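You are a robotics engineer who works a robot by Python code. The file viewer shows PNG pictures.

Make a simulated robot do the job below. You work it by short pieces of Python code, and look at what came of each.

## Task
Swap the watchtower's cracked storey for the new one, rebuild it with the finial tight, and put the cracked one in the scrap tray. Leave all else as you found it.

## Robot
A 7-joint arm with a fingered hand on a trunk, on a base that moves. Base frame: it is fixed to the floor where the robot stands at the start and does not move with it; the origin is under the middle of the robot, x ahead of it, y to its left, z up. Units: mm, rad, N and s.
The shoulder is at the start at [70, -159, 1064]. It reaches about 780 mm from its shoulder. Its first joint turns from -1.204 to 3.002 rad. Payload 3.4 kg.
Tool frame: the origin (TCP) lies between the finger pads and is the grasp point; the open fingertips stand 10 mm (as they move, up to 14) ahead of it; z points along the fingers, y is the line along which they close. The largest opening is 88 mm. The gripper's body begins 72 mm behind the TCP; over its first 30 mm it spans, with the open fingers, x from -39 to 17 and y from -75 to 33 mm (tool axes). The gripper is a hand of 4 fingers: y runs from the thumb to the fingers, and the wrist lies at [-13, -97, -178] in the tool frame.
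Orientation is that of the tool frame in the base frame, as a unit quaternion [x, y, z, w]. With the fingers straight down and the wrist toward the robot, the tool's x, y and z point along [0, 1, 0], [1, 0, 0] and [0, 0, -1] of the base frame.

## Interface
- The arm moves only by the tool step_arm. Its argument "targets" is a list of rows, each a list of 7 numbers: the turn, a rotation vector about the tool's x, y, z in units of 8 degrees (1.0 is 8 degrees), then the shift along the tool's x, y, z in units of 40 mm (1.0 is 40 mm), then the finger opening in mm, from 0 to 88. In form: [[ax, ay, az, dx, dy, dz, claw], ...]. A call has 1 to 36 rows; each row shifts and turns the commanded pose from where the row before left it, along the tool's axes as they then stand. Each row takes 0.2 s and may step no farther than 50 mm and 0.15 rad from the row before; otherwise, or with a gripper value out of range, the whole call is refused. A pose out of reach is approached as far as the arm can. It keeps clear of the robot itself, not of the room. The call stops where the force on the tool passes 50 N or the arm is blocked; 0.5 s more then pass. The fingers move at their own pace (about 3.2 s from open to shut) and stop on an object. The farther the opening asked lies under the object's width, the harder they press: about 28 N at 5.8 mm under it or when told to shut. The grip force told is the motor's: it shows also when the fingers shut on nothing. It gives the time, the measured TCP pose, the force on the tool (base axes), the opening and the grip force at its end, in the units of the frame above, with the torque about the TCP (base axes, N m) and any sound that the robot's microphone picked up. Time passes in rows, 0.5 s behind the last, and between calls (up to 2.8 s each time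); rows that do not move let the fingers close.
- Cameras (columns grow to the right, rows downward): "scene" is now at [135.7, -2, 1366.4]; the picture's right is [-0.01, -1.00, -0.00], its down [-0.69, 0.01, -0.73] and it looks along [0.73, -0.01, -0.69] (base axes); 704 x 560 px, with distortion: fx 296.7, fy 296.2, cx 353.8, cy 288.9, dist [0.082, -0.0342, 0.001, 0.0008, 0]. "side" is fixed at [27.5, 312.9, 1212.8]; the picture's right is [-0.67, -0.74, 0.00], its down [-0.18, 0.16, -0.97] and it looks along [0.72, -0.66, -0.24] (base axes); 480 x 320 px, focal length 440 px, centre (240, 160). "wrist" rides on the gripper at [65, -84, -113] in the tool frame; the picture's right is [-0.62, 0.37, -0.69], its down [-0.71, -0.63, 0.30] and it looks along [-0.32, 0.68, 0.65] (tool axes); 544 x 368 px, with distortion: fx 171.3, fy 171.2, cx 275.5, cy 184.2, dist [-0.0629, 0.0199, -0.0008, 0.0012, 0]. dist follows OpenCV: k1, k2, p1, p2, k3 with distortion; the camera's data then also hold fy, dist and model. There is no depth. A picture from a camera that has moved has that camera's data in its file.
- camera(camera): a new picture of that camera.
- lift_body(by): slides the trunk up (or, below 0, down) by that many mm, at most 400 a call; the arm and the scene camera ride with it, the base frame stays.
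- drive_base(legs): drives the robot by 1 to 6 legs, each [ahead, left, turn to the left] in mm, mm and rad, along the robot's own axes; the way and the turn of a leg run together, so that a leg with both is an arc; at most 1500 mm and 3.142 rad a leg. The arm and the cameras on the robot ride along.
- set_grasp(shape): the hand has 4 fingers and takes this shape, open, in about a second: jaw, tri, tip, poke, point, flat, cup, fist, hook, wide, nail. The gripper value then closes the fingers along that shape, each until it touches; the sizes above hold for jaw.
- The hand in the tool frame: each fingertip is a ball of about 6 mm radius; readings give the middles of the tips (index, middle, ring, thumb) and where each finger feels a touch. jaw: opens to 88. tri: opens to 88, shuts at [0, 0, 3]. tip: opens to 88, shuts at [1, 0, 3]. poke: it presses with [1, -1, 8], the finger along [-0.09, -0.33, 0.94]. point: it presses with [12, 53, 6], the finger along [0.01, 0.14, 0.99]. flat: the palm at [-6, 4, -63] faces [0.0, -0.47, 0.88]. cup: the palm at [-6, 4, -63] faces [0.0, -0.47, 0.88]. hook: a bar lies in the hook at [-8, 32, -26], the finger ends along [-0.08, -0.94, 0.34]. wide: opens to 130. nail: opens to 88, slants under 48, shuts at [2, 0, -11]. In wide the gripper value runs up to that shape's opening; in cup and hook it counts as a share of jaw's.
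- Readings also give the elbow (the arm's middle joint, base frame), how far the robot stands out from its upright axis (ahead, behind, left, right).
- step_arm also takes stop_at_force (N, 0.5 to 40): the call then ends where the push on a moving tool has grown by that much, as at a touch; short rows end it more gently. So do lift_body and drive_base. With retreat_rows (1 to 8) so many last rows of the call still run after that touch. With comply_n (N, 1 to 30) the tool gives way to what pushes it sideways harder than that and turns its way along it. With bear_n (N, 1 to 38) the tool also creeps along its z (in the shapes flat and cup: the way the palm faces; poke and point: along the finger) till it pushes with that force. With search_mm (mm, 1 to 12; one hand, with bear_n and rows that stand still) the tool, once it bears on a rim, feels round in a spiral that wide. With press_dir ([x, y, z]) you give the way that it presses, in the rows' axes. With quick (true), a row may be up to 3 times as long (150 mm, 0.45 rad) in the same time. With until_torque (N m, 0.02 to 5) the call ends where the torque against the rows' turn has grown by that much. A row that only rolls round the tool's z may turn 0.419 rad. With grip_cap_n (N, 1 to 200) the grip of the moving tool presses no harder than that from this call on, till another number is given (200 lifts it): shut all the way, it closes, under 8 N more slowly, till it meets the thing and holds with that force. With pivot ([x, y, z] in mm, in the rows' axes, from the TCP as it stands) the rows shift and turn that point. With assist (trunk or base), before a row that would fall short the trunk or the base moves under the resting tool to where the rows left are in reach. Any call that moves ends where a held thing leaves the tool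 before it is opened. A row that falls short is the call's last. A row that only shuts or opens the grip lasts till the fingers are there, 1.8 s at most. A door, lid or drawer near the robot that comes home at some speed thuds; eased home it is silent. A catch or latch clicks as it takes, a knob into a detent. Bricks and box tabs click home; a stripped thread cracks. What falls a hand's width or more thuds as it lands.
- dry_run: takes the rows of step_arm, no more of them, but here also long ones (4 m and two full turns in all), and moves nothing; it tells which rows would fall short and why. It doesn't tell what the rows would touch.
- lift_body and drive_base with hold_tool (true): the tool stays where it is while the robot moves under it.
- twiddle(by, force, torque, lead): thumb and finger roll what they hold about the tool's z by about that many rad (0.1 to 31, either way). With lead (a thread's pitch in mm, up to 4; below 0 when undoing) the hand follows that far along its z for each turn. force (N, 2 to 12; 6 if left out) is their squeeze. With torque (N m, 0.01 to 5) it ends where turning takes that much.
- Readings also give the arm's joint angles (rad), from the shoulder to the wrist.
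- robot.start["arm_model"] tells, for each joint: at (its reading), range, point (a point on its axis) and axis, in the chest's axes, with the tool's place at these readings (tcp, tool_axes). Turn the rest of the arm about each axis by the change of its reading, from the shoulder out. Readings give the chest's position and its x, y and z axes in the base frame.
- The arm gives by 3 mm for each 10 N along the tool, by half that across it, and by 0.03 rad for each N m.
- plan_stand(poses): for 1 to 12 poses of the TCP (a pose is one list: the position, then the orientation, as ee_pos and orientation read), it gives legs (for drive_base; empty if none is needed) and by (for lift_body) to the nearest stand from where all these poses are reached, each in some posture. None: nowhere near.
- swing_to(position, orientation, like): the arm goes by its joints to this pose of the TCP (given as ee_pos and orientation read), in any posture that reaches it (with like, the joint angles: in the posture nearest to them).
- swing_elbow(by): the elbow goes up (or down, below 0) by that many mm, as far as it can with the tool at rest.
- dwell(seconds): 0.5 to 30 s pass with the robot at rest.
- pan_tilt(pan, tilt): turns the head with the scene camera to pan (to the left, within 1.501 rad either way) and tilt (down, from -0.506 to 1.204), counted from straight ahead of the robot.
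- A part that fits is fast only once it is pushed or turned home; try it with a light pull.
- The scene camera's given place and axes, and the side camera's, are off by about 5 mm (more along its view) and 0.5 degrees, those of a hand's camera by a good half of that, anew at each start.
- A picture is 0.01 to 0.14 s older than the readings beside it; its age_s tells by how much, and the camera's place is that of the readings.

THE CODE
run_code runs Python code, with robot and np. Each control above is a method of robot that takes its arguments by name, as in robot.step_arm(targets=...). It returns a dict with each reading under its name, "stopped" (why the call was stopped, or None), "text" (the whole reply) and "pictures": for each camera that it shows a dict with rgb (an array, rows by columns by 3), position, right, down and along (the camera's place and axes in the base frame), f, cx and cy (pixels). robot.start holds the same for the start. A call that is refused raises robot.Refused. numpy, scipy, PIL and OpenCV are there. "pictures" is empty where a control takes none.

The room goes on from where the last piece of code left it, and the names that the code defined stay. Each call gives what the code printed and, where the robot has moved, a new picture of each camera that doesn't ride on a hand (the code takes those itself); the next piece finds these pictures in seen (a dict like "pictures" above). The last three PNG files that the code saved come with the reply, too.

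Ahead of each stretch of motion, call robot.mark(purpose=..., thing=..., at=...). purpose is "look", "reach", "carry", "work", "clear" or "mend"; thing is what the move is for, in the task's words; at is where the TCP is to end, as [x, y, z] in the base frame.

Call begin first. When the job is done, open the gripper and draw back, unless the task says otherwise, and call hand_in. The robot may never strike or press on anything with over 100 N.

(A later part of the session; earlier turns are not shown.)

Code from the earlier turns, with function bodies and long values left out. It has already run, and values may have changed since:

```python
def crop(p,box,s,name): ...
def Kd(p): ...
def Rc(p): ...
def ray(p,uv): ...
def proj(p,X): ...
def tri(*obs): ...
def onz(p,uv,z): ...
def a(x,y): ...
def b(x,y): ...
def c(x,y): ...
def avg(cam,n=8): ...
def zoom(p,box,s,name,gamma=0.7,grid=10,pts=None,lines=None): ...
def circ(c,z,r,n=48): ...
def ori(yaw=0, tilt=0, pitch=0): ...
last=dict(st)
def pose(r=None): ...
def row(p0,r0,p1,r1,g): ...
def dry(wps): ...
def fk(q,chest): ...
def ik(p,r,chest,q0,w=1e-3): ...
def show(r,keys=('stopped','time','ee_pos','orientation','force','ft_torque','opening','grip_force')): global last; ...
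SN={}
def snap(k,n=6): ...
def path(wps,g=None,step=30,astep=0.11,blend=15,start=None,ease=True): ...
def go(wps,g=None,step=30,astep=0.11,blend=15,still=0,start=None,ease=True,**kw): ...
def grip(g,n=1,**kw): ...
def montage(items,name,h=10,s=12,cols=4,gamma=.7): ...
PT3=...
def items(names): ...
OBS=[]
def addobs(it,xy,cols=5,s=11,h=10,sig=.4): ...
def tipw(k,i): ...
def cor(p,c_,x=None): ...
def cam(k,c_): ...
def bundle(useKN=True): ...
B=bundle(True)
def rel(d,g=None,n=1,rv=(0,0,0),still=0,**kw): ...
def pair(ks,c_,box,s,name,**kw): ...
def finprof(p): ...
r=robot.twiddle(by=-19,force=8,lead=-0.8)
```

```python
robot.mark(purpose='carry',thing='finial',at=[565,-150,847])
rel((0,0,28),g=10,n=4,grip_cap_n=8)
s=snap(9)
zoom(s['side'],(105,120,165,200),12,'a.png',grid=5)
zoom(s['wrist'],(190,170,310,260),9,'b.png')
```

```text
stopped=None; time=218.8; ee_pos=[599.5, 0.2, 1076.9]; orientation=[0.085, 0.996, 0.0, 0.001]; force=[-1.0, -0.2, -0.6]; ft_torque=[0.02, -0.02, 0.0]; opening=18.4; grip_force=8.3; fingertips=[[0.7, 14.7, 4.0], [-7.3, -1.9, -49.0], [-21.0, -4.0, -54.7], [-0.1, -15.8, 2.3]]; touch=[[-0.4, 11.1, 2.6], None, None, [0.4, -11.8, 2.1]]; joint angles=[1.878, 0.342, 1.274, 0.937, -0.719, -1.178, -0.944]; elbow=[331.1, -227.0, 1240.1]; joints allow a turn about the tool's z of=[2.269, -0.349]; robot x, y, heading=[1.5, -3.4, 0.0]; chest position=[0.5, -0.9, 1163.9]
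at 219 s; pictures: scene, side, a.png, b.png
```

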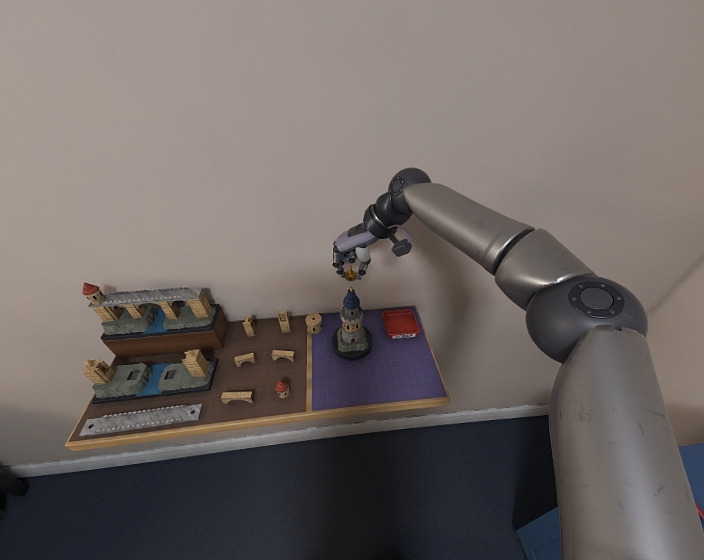

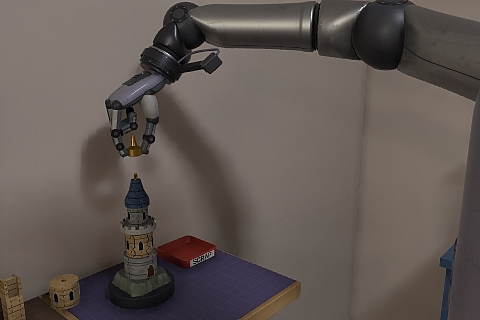

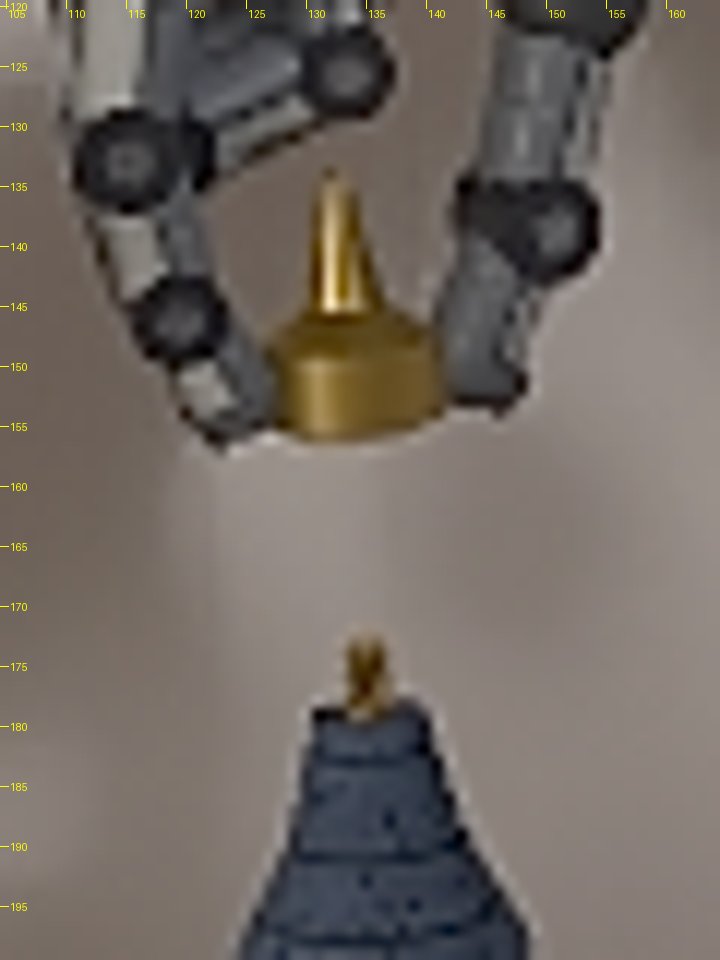

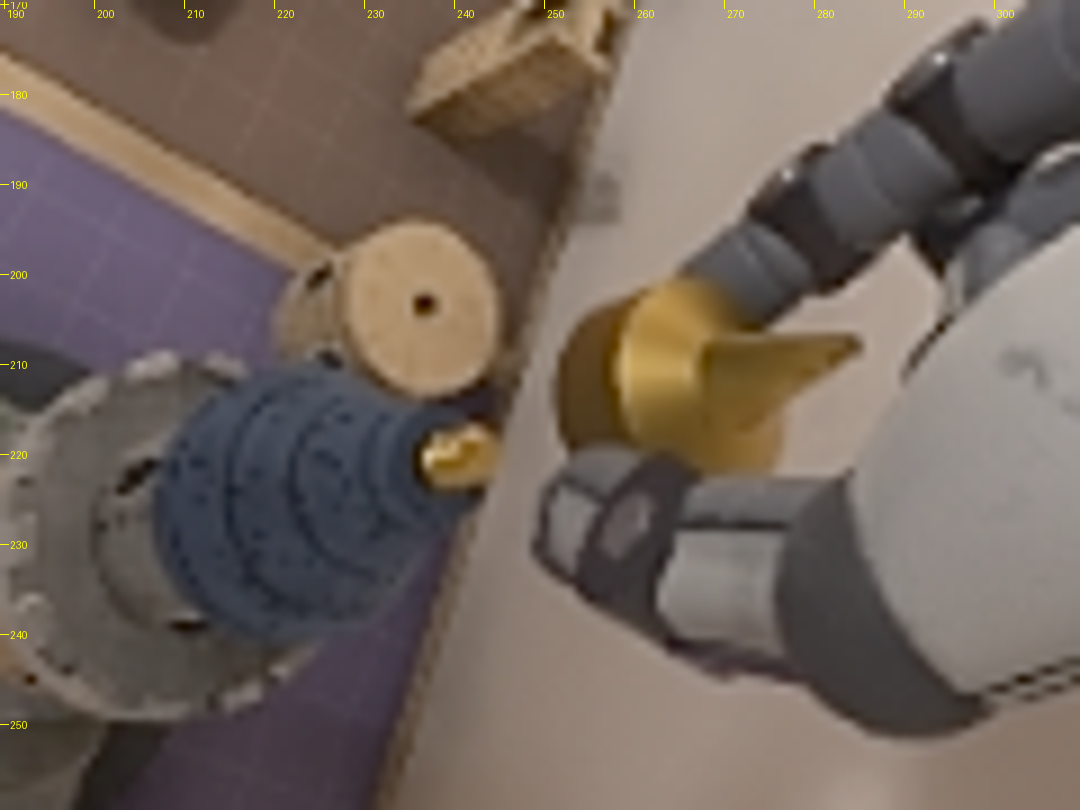

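```python
def darkc(p,uv,h=4):
    for it in range(3):
        u,v=int(round(uv[0])),int(round(uv[1]));I=p['rgb'][v-h:v+h+1,u-h:u+h+1].astype(float).mean(2)
        bg=np.percentile(I,70);w=np.clip((bg-I)/(bg-I.min())-.2,0,.45);yy,xx=np.mgrid[-h:h+1,-h:h+1]
        uv=(u+(w*xx).sum()/w.sum(),v+(w*yy).sum()/w.sum())
    return uv
for k in (3,4,5,6,7,8,9):
    pr=proj(cam(k,'wrist'),B['hole'])[0];uv=darkc(SN[k]['wrist'],pr);print(k,pr,np.array(uv));OBS.append(('hole',k,'wrist',uv,.5))
OBS+=[('tip',3,'wrist',(283.8,210.7),.6),('tip',4,'wrist',(283.8,209.2),.6),('tip7',7,'wrist',(282.7,207.6),.6),('tip7',7,'side',(133.9,155.8),.5),('tip5',5,'wrist',(283.3,208.9),.6),('tip5',5,'side',(134,157.3),.5),
 ('rod',9,'wrist',(242.3,219.6),.6),('rod',9,'side',(134.95,172.9),.4)]
PT3.update(tip7=(600,2,1066),tip5=(600,2,1064),rod=(600,2,1041))
B=bundle(True)
W=[((540,25,1060),ori(70)),((490,40,900),ori(60)),((490,40,847),ori(60)),((500,30,1000),ori(60)),((600,2,1070),ori(60)),((600,2,1000),ori(60)),((600,2,1070),ori(60)),((565,-145,1000),ori(60)),((565,-145,850),ori(60))]
print(dry(W)['text'])
```

```text
3 [170.75 164.01] [171.8  165.22]
4 [170.91 163.09] [171.94 164.32]
5 [234.78 185.53] [234.9  185.06]
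6 [247.18 201.91] [246.84 201.07]
7 [246.32 200.35] [246.27 199.97]
8 [244.33 201.53] [243.7  200.31]
9 [236.91 204.43] [236.83 203.44]
scene [-0.01 -2.06 -3.35  0.23  0.05  0.24]
side [ 1.01 -2.77 -1.79 -0.03  0.07  0.38]
wrist [-0.32  1.32 -4.2  -0.45  0.69  0.07]
door [574.63  -1.83 898.91] [1.04 0.73 1.25]
hole [656.95 102.08 878.51] [0.78 0.65 1.52]
labTL [ 614.99 -103.48  855.42] [1.22 0.95 1.6 ]
labTR [ 621.46 -163.99  854.77] [1.28 0.96 1.6 ]
matFL [428.3   87.69 841.67] [0.94 1.02 2.46]
matFR [ 458.88 -209.87  838.7 ] [0.98 0.77 1.35]
rod [ 600.51   -0.23 1039.85] [0.85 0.75 1.03]
tip [ 599.1     1.07 1064.08] [1.05 0.67 1.2 ]
tip5 [ 601.21   -0.58 1063.8 ] [1.07 0.74 1.06]
tip7 [ 601.89   -0.95 1065.91] [0.84 0.81 1.  ]
rms 0.6548968380306246 2.086392093620404
every row is in reach
fingertips at the last pose, as now bent (base frame): [[573.0, -132.0, 846.0], [571.0, -149.0, 898.0], [583.0, -158.0, 904.0], [559.0, -158.0, 847.0]]
at 219 s; pictures: scene, side
```

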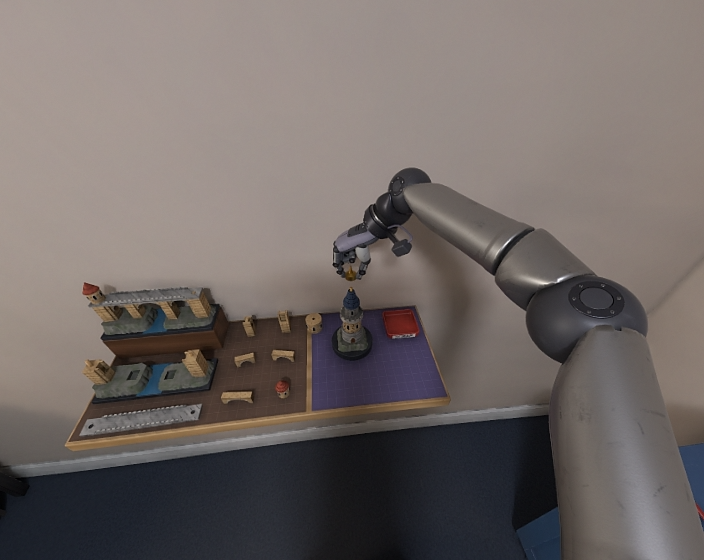

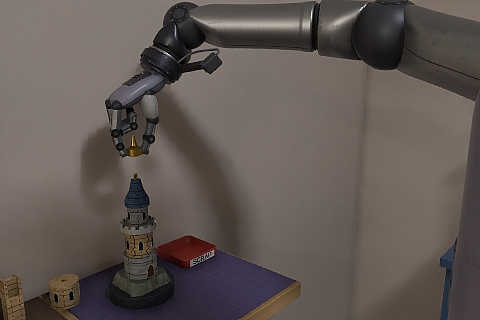

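```python
robot.mark(purpose='carry',thing='finial',at=[490,35,848])
go([((545,20,1072),ori(72)),((490,35,990),ori(60)),((490,35,868),ori(60))],blend=25)
go([((490,35,842),ori(60))],step=2.5,stop_at_force=2,ease=False)
s=snap(10)
zoom(s['wrist'],(190,170,310,260),9,'b.png')
```

```text
stopped=None; time=221.7; ee_pos=[492.5, 35.1, 866.8]; orientation=[0.258, 0.966, 0.003, 0.0]; force=[-0.4, 0.0, -0.5]; ft_torque=[0.01, 0.01, -0.01]; opening=18.4; grip_force=8.0; fingertips=[[0.7, 14.7, 4.0], [-7.3, -1.9, -49.0], [-21.0, -4.0, -54.7], [-0.1, -15.8, 2.3]]; touch=[[-0.5, 10.1, 2.5], None, None, [0.5, -11.9, 2.2]]; joint angles=[1.977, 0.297, 0.623, 1.731, -1.269, -0.101, 0.108]; elbow=[329.9, -223.3, 1252.1]; joints allow a turn about the tool's z of=[0.0, -2.618]; robot x, y, heading=[1.5, -3.4, 0.0]; chest position=[0.3, -0.8, 1163.1]
stopped=stopped in row 8: the force on the tool changed by as much as was asked; the commanded pose now lies on the row's line, as far along as the tool got; time=223.8; ee_pos=[489.0, 35.8, 851.9]; orientation=[0.258, 0.966, -0.001, 0.0]; force=[1.4, 0.3, -0.5]; ft_torque=[-0.02, -0.01, 0.0]; opening=18.4; grip_force=8.0; fingertips=[[0.7, 14.7, 4.0], [-7.3, -1.9, -49.0], [-21.0, -4.0, -54.7], [-0.1, -15.8, 2.3]]; touch=[[0.2, 11.4, 3.7], None, None, [-0.1, -12.0, 2.1]]; joint angles=[1.974, 0.234, 0.564, 1.716, -1.265, -0.038, 0.143]; elbow=[332.5, -209.7, 1250.0]; joints allow a turn about the tool's z of=[0.0, 0.0]; robot x, y, heading=[1.5, -3.4, 0.0]; chest position=[0.3, -0.9, 1163.1]; stopped in row 8=the force on the tool changed by as much as was asked; the commanded pose now lies on the row's line, as far along as the tool got
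at 224 s; pictures: scene, side, b.png
```

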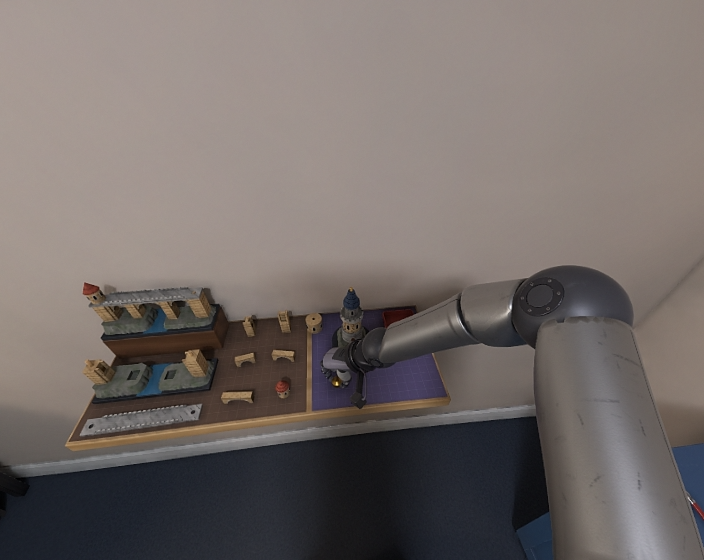

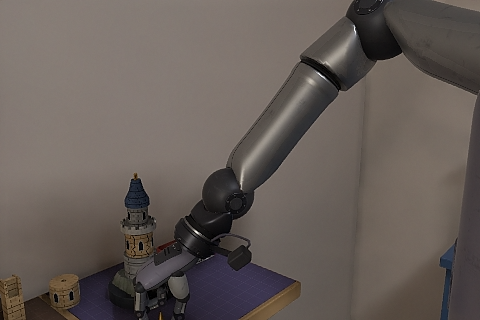

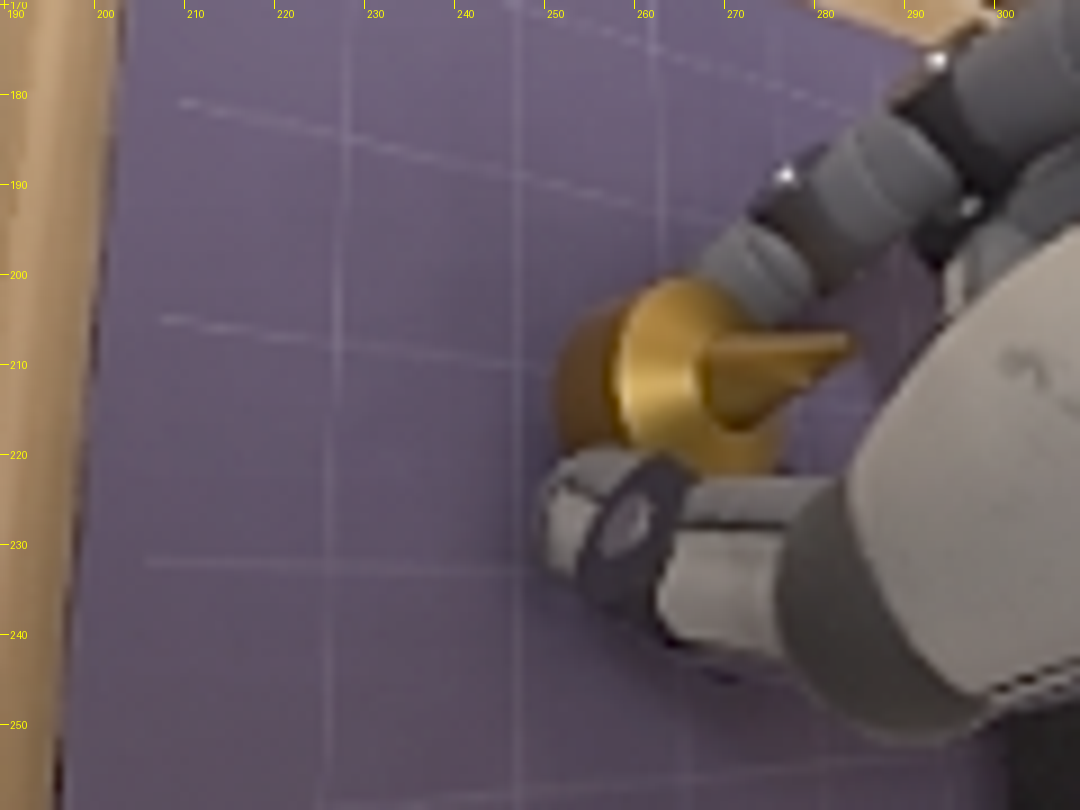

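```python
FIN=pose()
robot.mark(purpose='clear',thing='finial',at=[490,35,900])
grip(34)
s=snap(11)
print(dry([((490,35,900),ori(60)),((520,25,1050),ori(60)),((600,1,1075),ori(60))])['text'])
go([((489,35.8,900),ori(60)),((500,32,990),ori(60))],step=22)
s=snap(12)
pair((11,12),'wrist',(170,160,310,280),5,'b.png')
```

```text
stopped=None; time=225.4; ee_pos=[489.4, 36.2, 852.2]; orientation=[0.258, 0.966, -0.001, 0.0]; force=[0.5, 0.4, -0.9]; mean force=[0.0, -0.09, 0.05]; ft_torque=[0.03, -0.03, 0.0]; opening=32.4; grip_force=0.0; fingertips=[[-0.3, 23.3, 3.6], [-6.9, -2.7, -40.2], [-20.1, -6.7, -46.9], [-0.5, -22.9, 1.9]]; joint angles=[1.972, 0.236, 0.567, 1.714, -1.265, -0.042, 0.141]; elbow=[332.5, -209.7, 1250.0]; joints allow a turn about the tool's z of=[0.0, 0.0]; robot x, y, heading=[1.5, -3.4, 0.0]; chest position=[0.3, -0.9, 1163.1]
every row is in reach
fingertips at the last pose, as now bent (base frame): [[611.0, 20.0, 1071.0], [604.0, -6.0, 1115.0], [615.0, -15.0, 1122.0], [588.0, -20.0, 1073.0]]
stopped=None; time=227.8; ee_pos=[498.2, 30.2, 989.0]; orientation=[0.258, 0.966, -0.001, 0.0]; force=[0.0, 0.9, 0.3]; ft_torque=[0.0, -0.01, 0.0]; opening=32.7; grip_force=0.0; fingertips=[[-0.3, 23.3, 3.6], [-6.9, -2.7, -40.2], [-21.0, -6.3, -46.5], [-0.5, -22.9, 1.9]]; joint angles=[2.138, 0.49, 0.871, 1.785, -1.079, -0.469, -0.07]; elbow=[297.2, -271.2, 1287.8]; joints allow a turn about the tool's z of=[0.698, -2.618]; robot x, y, heading=[1.5, -3.4, 0.0]; chest position=[0.4, -0.5, 1164.2]
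at 228 s; pictures: scene, side, b.png
```

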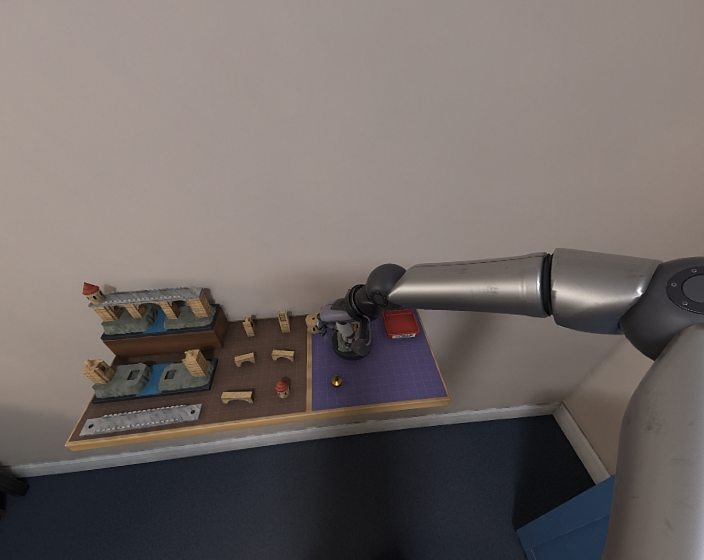

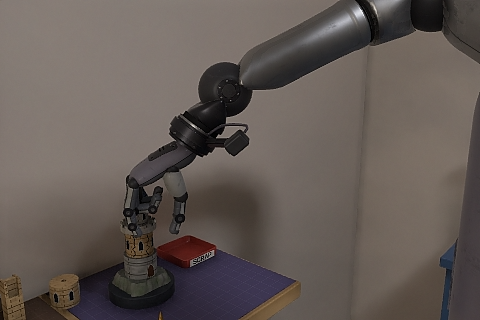

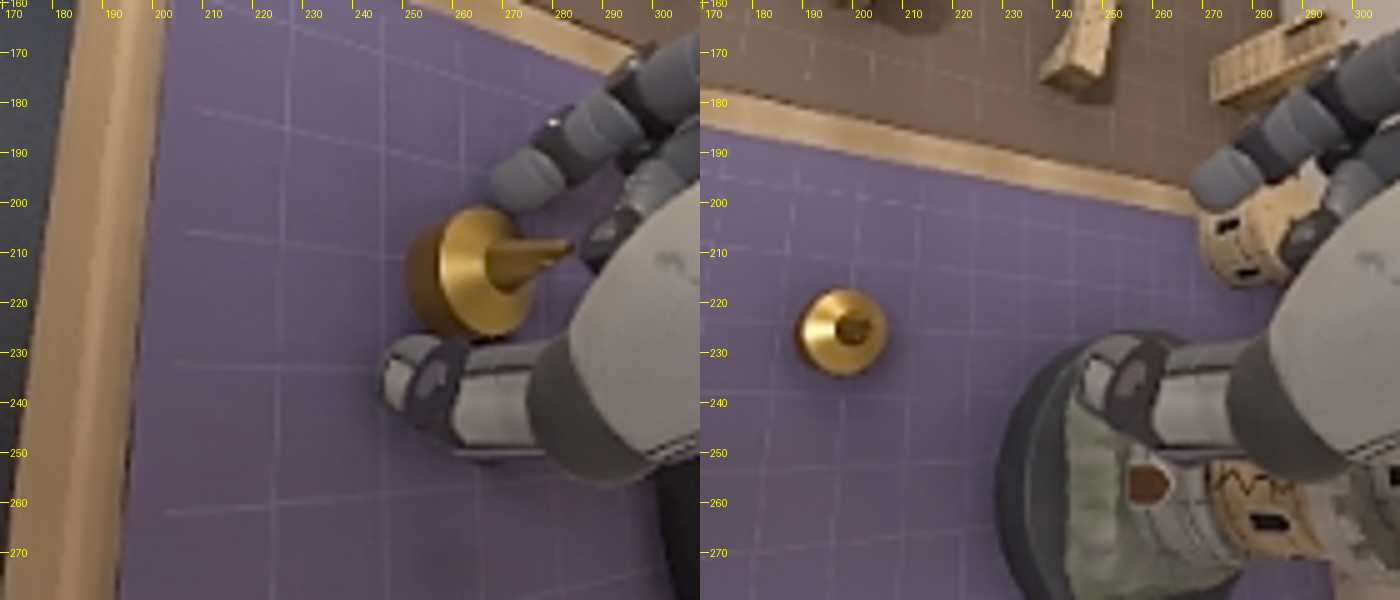

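```python
robot.mark(purpose='reach',thing='watchtower roof',at=[600,1,1000])
show(robot.set_grasp(shape='tri'))
go([((520,25,1066),ori(60)),((600,1.5,1066),ori(60))],g=56,blend=15)
s=snap(13)
prof=[(842,50),(862,50),(916,24),(952,21),(953,27),(963,27),(992,17),(998,18.3),(1033,7),(1041,2.5)]
C=(600.5,0.3)
zoom(s['side'],(100,130,175,265),8,'a.png',lines=[proj(cam(13,'side'),circ(C,z,r)) for z,r in prof])
zoom(s['wrist'],(170,160,320,280),7,'b.png',lines=[proj(cam(13,'wrist'),circ(C,z,r)) for z,r in prof])
```

```text
stopped=None; time=228.7; ee_pos=[498.2, 30.2, 988.8]; orientation=[0.258, 0.966, -0.001, 0.0]; force=[0.2, 1.0, 0.5]; ft_torque=[0.0, -0.02, -0.01]; opening=82.2; grip_force=0.0; fingertips=[[6.8, 49.0, 2.8], [-8.1, 47.2, 3.7], [-21.0, -6.3, -46.5], [0.3, -49.7, 1.1]]; joint angles=[2.138, 0.489, 0.871, 1.785, -1.079, -0.469, -0.07]; elbow=[297.2, -271.2, 1287.8]; robot x, y, heading=[1.5, -3.4, 0.0]; chest position=[0.4, -0.4, 1164.2]
stopped=None; time=230.8; ee_pos=[602.6, 2.8, 1066.3]; orientation=[0.258, 0.966, -0.001, 0.0]; force=[-0.6, -0.1, 0.1]; ft_torque=[-0.01, -0.03, -0.01]; opening=56.4; grip_force=0.0; fingertips=[[7.4, 33.6, 3.0], [-8.5, 33.6, 2.6], [-21.0, -6.3, -46.5], [0.4, -34.0, 3.6]]; joint angles=[1.983, 0.417, 1.131, 1.19, -0.834, -0.892, -0.494]; elbow=[319.3, -246.6, 1261.1]; joints allow a turn about the tool's z of=[1.92, -0.698]; robot x, y, heading=[1.5, -3.4, 0.0]; chest position=[1.1, 0.2, 1164.1]
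at 231 s; pictures: scene, side, a.png, b.png
```

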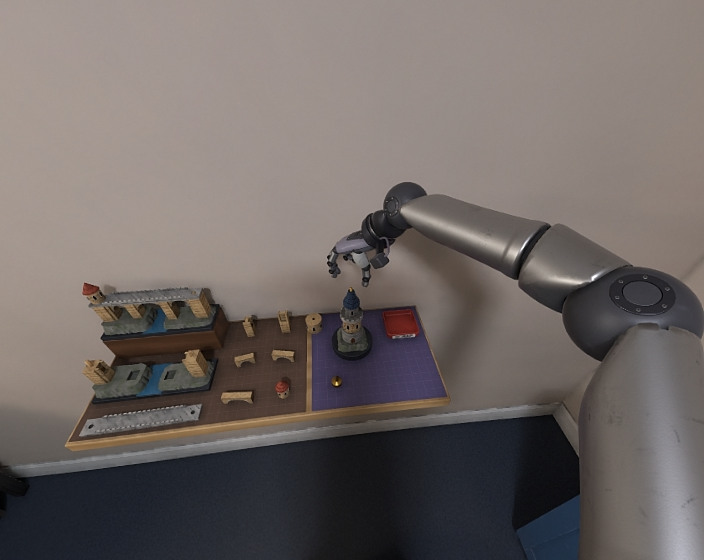

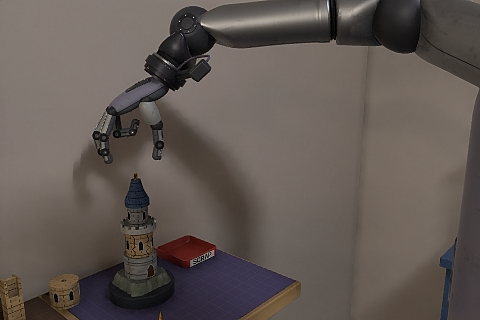

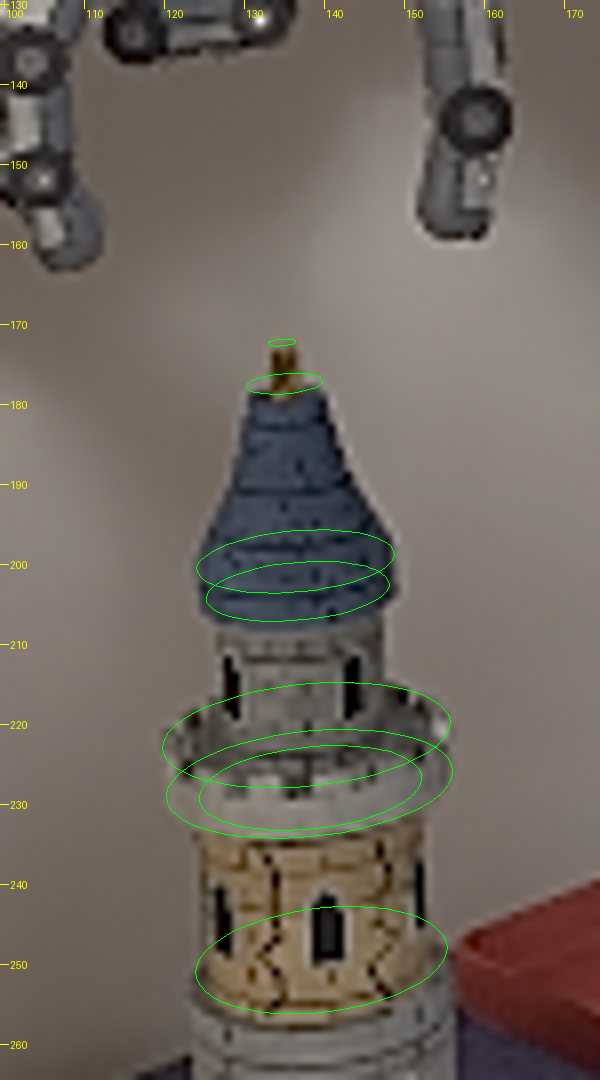

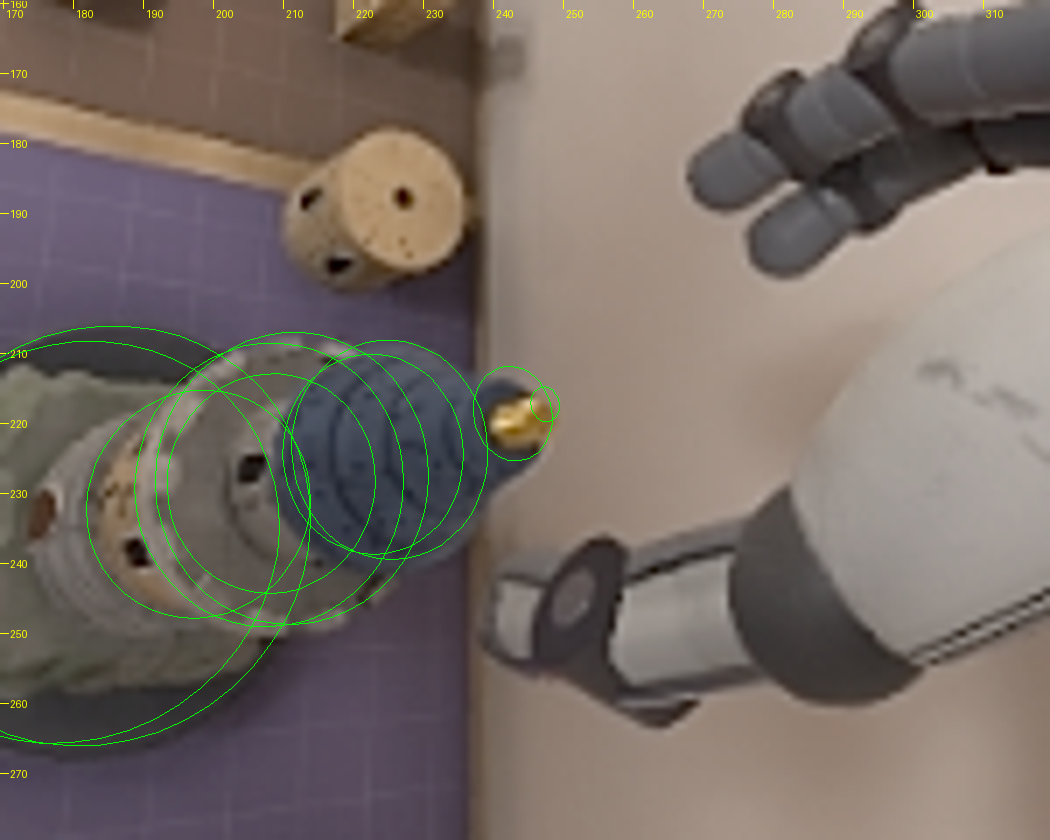

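```python
go([((600.5,0.5,1035),ori(60)),((600.3,0.5,1000),ori(60))],step=16,blend=4)
s=snap(14)
p,r=pose();tips=p+r.apply(np.array(last['fingertips']))
zoom(s['side'],(100,140,175,240),10,'a.png',pts=proj(cam(14,'side'),tips))
zoom(s['wrist'],(200,160,330,280),7,'b.png',lines=[proj(cam(14,'wrist'),circ(p,z,r)) for z,r in[(996,18.3),(962,27)]])
```

```text
stopped=None; time=232.4; ee_pos=[599.5, -0.2, 1000.1]; orientation=[0.263, 0.965, 0.004, -0.002]; force=[0.5, -1.1, -0.5]; ft_torque=[0.01, 0.04, 0.02]; opening=56.4; grip_force=0.1; fingertips=[[7.4, 33.6, 3.0], [-8.5, 33.6, 2.6], [-21.0, -6.3, -46.5], [0.4, -34.0, 3.6]]; joint angles=[1.899, 0.442, 1.066, 1.267, -0.864, -0.733, -0.503]; elbow=[324.3, -256.4, 1236.9]; joints allow a turn about the tool's z of=[1.396, -0.698]; robot x, y, heading=[1.5, -3.4, 0.0]; chest position=[0.9, 0.1, 1164.1]
at 232 s; pictures: scene, side, a.png, b.png
```

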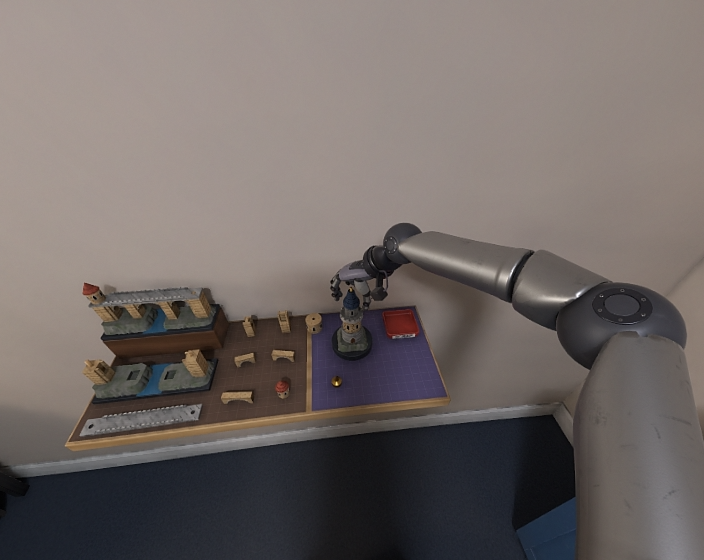

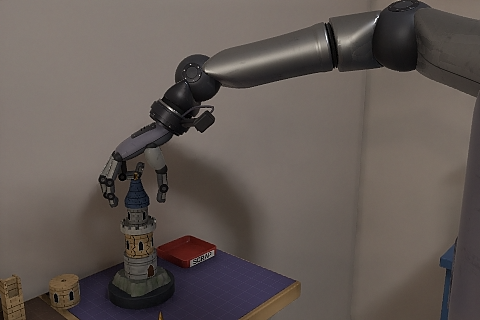

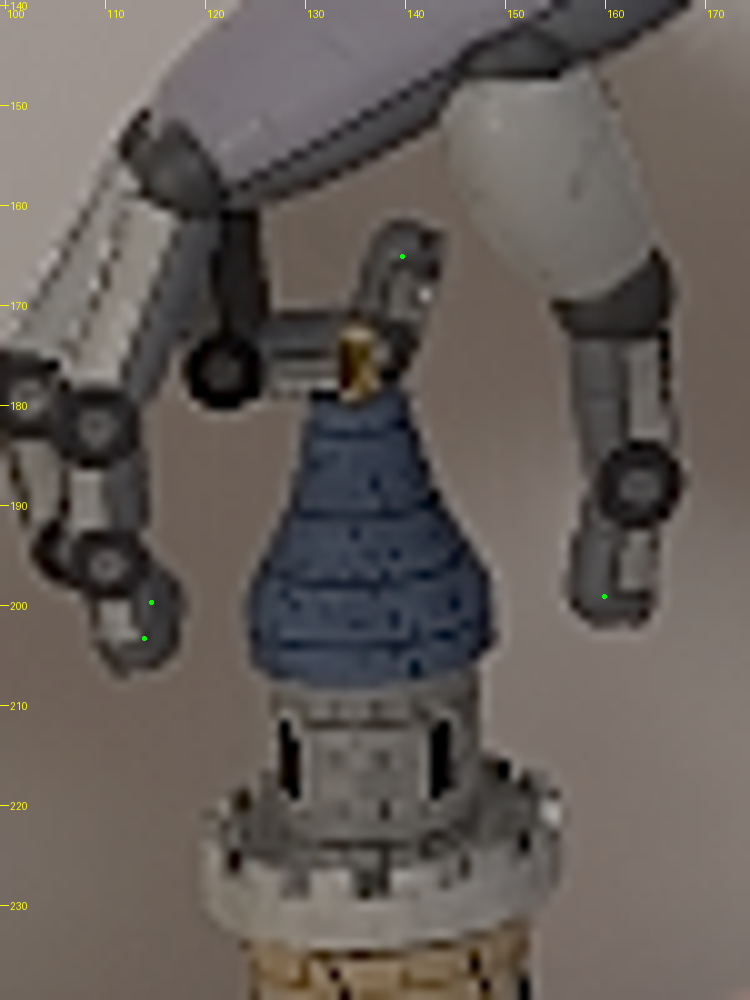

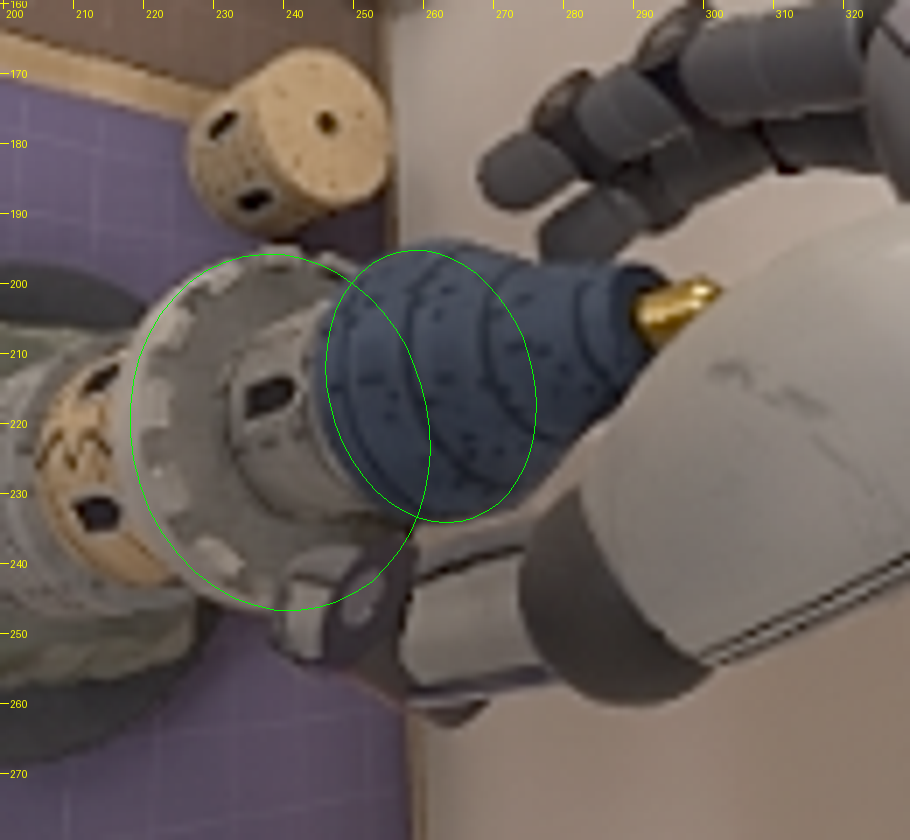

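```python
rel((0,0.6,-1),g=22,n=2,still=7,grip_cap_n=6)
s=snap(15)
p,r=pose();tips=p+r.apply(np.array(last['fingertips']))
pair((14,15),'side',(100,140,175,240),8,'a.png')
pair((14,15),'wrist',(215,165,315,265),6,'b.png')
```

```text
stopped=None; time=235.3; ee_pos=[599.8, 0.3, 999.9]; orientation=[0.262, 0.965, 0.003, 0.0]; force=[-1.0, 1.6, 0.3]; mean force=[0.08, 0.19, 0.09]; ft_torque=[0.02, 0.03, 0.01]; opening=30.2; grip_force=6.1; fingertips=[[8.7, 20.5, 3.1], [-7.2, 21.0, 3.2], [-21.6, -3.6, -55.0], [-0.6, -22.9, 3.1]]; touch=[[5.5, 17.4, 2.4], [-6.1, 17.0, 3.1], None, [0.4, -18.6, 3.2]]; joint angles=[1.897, 0.44, 1.066, 1.265, -0.862, -0.735, -0.503]; elbow=[326.2, -254.5, 1235.2]; joints allow a turn about the tool's z of=[1.396, -0.698]; robot x, y, heading=[1.5, -3.4, 0.0]; chest position=[0.9, 0.2, 1164.1]
at 235 s; pictures: scene, side, a.png, b.png
```

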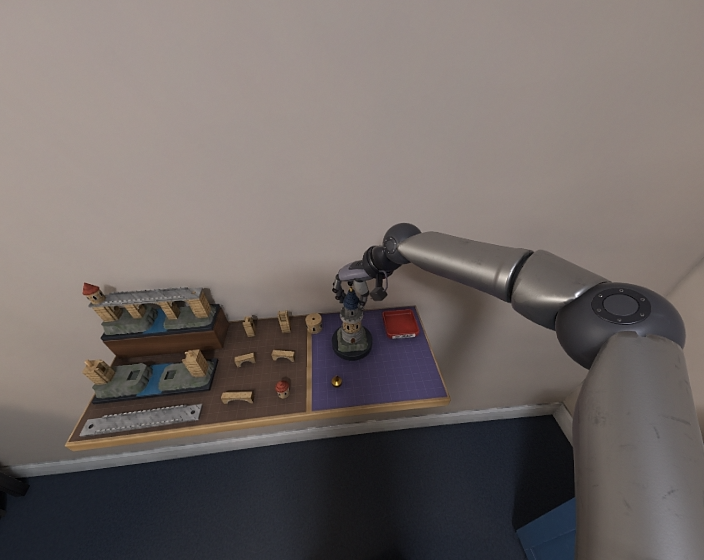

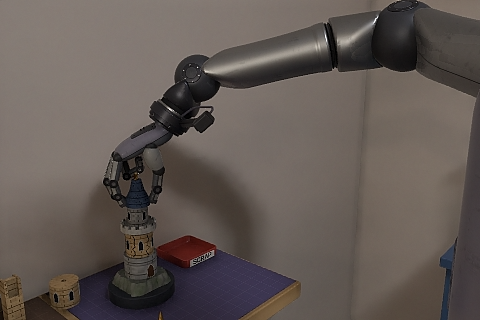

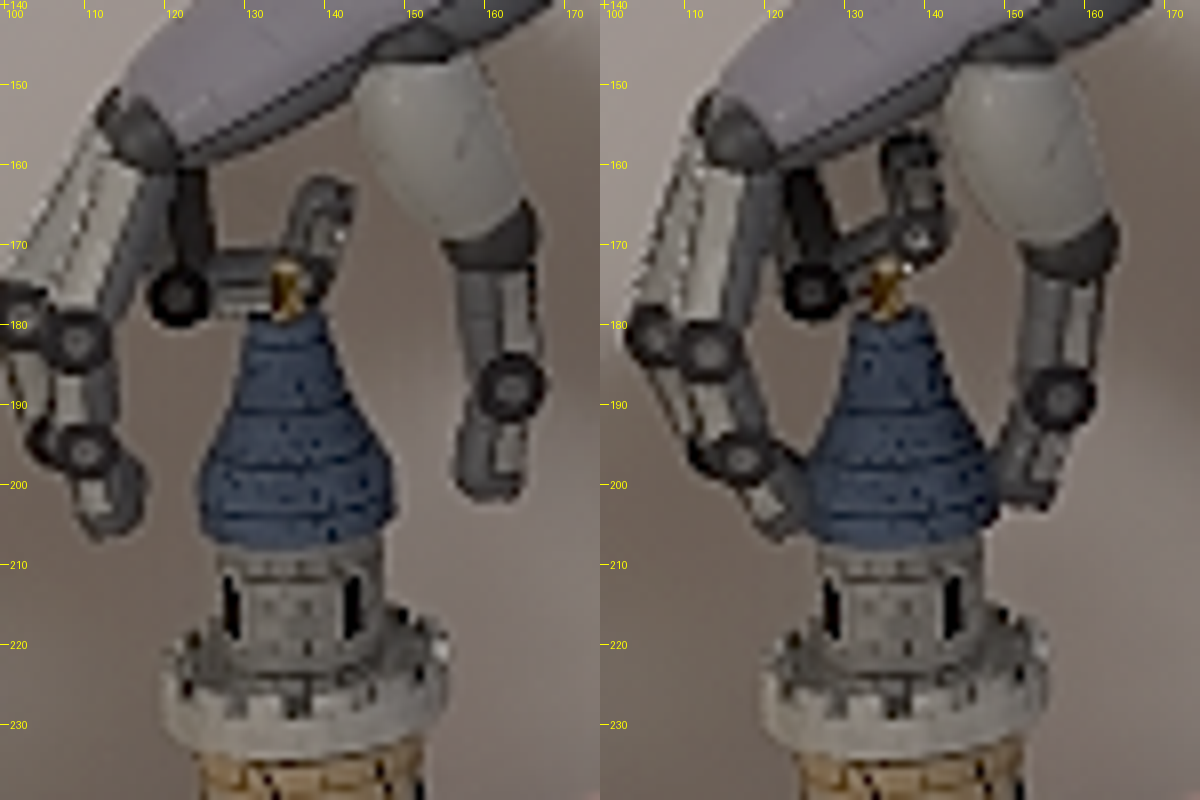

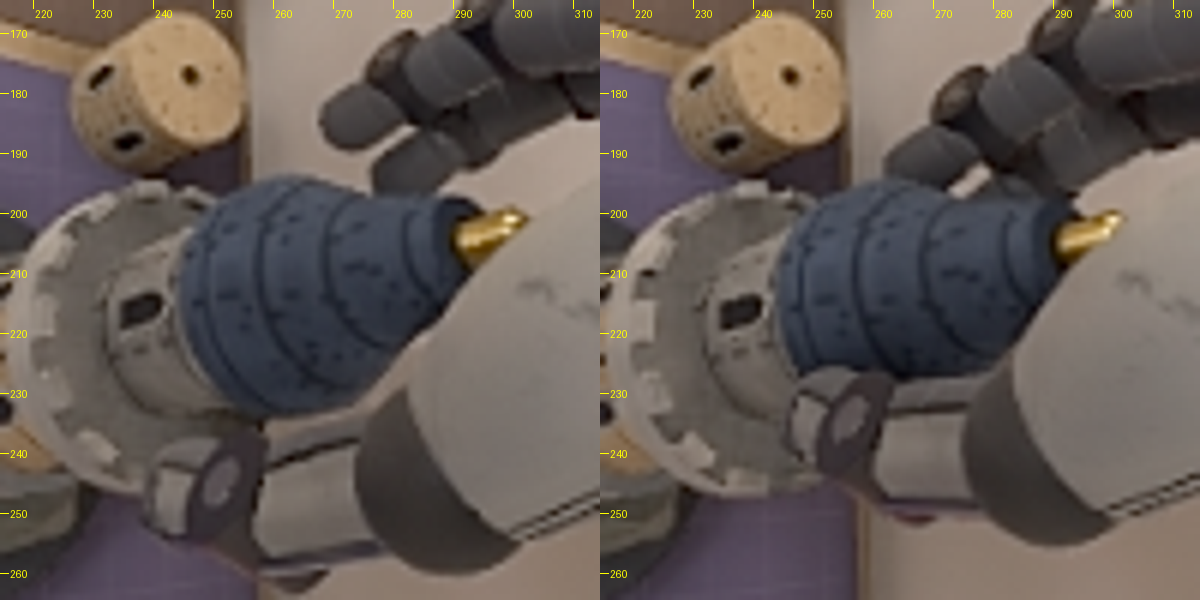

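```python
robot.mark(purpose='carry',thing='watchtower roof',at=[565,-145,853])
rel((0,0,66),n=11,stop_at_force=6)
s=snap(16)
pair((15,16),'side',(100,120,175,280),6,'a.png')
pair((15,16),'wrist',(185,165,315,265),5,'b.png')
```

```text
stopped=None; time=238.7; ee_pos=[599.1, 2.7, 1065.3]; orientation=[0.262, 0.965, 0.004, -0.001]; force=[1.0, 0.0, -0.1]; ft_torque=[-0.02, 0.01, -0.01]; opening=30.2; grip_force=5.9; fingertips=[[8.0, 20.2, 3.0], [-7.2, 21.0, 3.2], [-21.6, -3.6, -55.0], [-0.6, -22.9, 3.1]]; touch=[[5.8, 17.6, 3.6], [-5.5, 16.6, 2.8], None, [-0.5, -17.4, 2.9]]; joint angles=[1.993, 0.428, 1.117, 1.22, -0.831, -0.869, -0.476]; elbow=[315.2, -250.6, 1265.0]; joints allow a turn about the tool's z of=[1.92, -0.698]; robot x, y, heading=[1.5, -3.4, 0.0]; chest position=[0.9, 0.1, 1163.8]
at 239 s; pictures: scene, side, a.png, b.png
```

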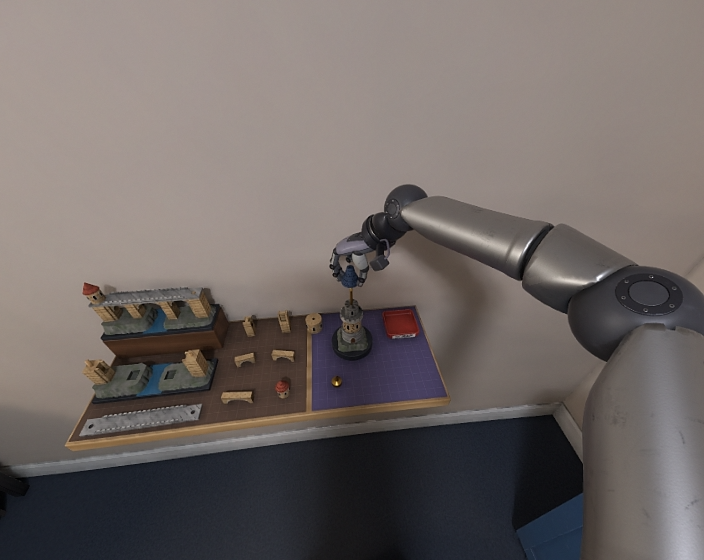

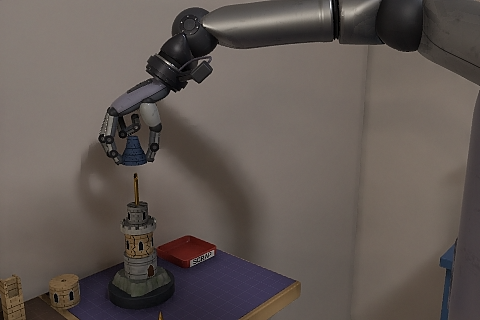

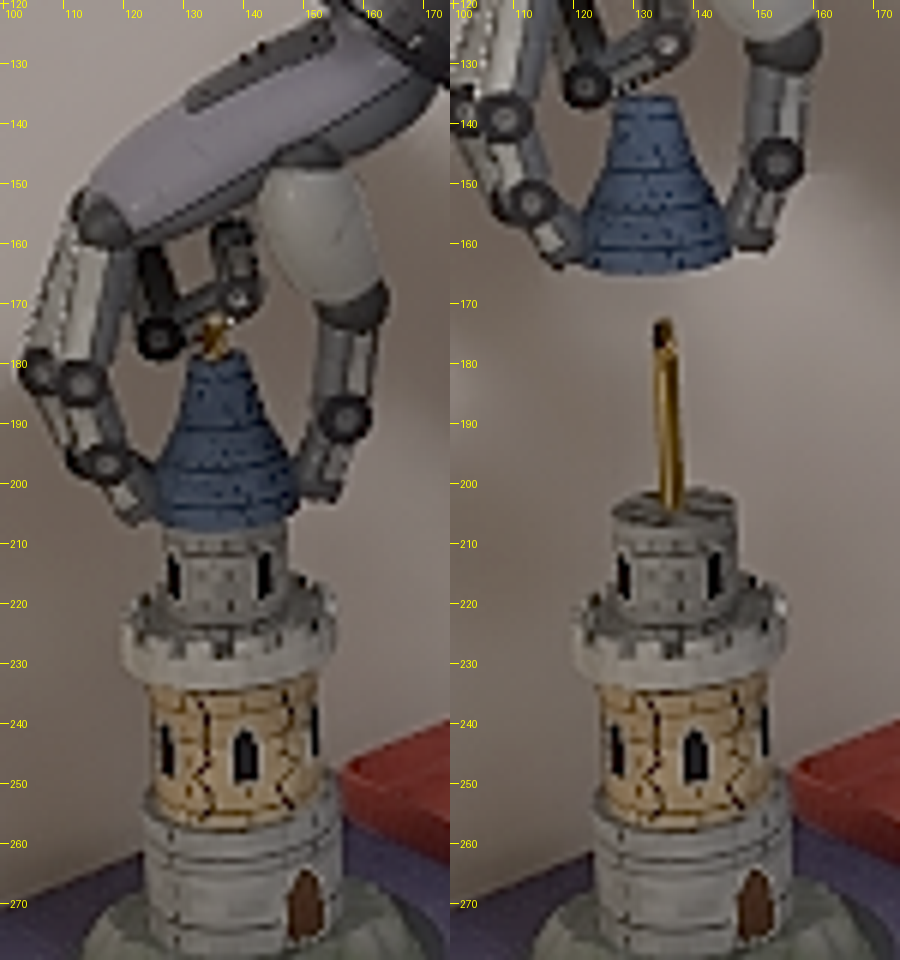

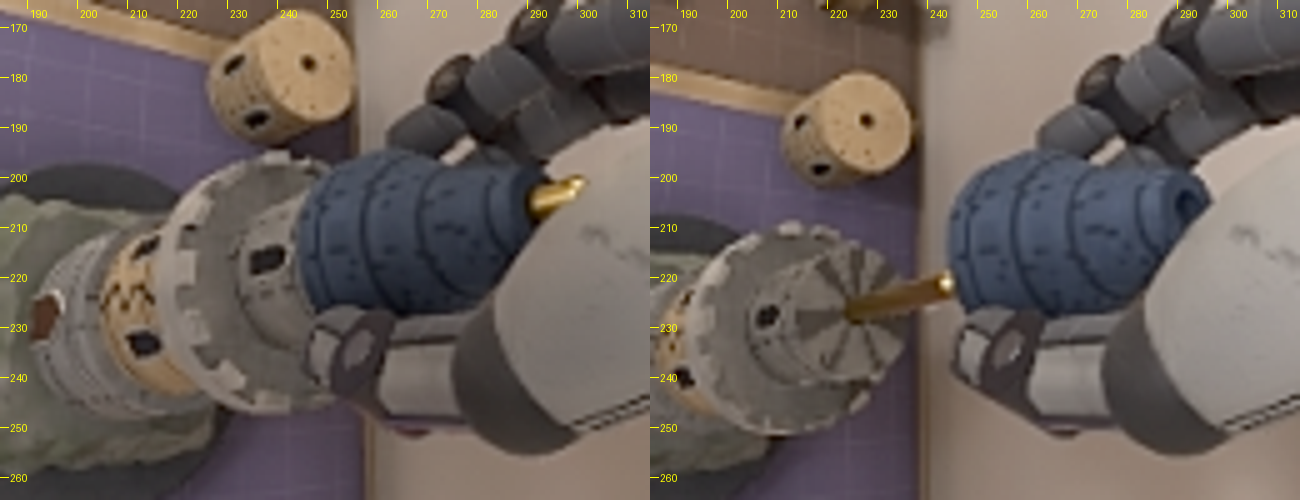

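```python
go([((585,-70,1068),ori(60)),((560,-145,980),ori(60)),((560,-145,864),ori(60))],blend=25)
p,r=pose()
rel((0,0,-18),n=7,stop_at_force=2)
s=snap(17)
pair((16,17),'wrist',(185,165,315,265),5,'b.png')
```

```text
stopped=None; time=241.5; ee_pos=[560.4, -146.8, 866.9]; orientation=[0.258, 0.966, -0.003, 0.0]; force=[-0.3, 0.2, -0.4]; ft_torque=[-0.02, 0.01, -0.03]; opening=30.2; grip_force=6.3; fingertips=[[8.0, 20.2, 3.0], [-7.2, 21.0, 3.2], [-21.6, -3.6, -55.0], [-0.6, -22.9, 3.1]]; touch=[[5.9, 17.3, 3.2], [-5.8, 16.8, 2.9], None, [-0.3, -18.1, 3.3]]; joint angles=[1.677, 0.808, 1.007, 1.405, -0.862, -0.602, -0.887]; elbow=[281.1, -343.0, 1170.8]; joints allow a turn about the tool's z of=[0.349, -1.047]; robot x, y, heading=[1.5, -3.4, 0.0]; chest position=[2.2, -2.6, 1162.9]
stopped=stopped in row 7: the force on the tool changed by as much as was asked; the commanded pose now lies on the row's line, as far along as the tool got; time=243.4; ee_pos=[560.7, -147.0, 852.1]; orientation=[0.258, 0.966, -0.004, 0.002]; force=[0.8, -0.8, 0.5]; ft_torque=[0.01, -0.02, -0.01]; opening=31.1; grip_force=6.1; fingertips=[[7.4, 19.9, 2.6], [-7.2, 21.0, 3.2], [-21.6, -3.6, -55.0], [-0.4, -22.4, 2.2]]; touch=[[7.0, 16.0, 3.1], [-6.8, 17.3, 4.7], None, [-0.2, -19.4, 2.3]]; joint angles=[1.641, 0.798, 1.012, 1.381, -0.85, -0.583, -0.915]; elbow=[284.1, -344.7, 1161.7]; joints allow a turn about the tool's z of=[0.349, -1.047]; robot x, y, heading=[1.5, -3.4, 0.0]; chest position=[2.1, -2.6, 1162.9]; stopped in row 7=the force on the tool changed by as much as was asked; the commanded pose now lies on the row's line, as far along as the tool got
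at 243 s; pictures: scene, side, b.png
```

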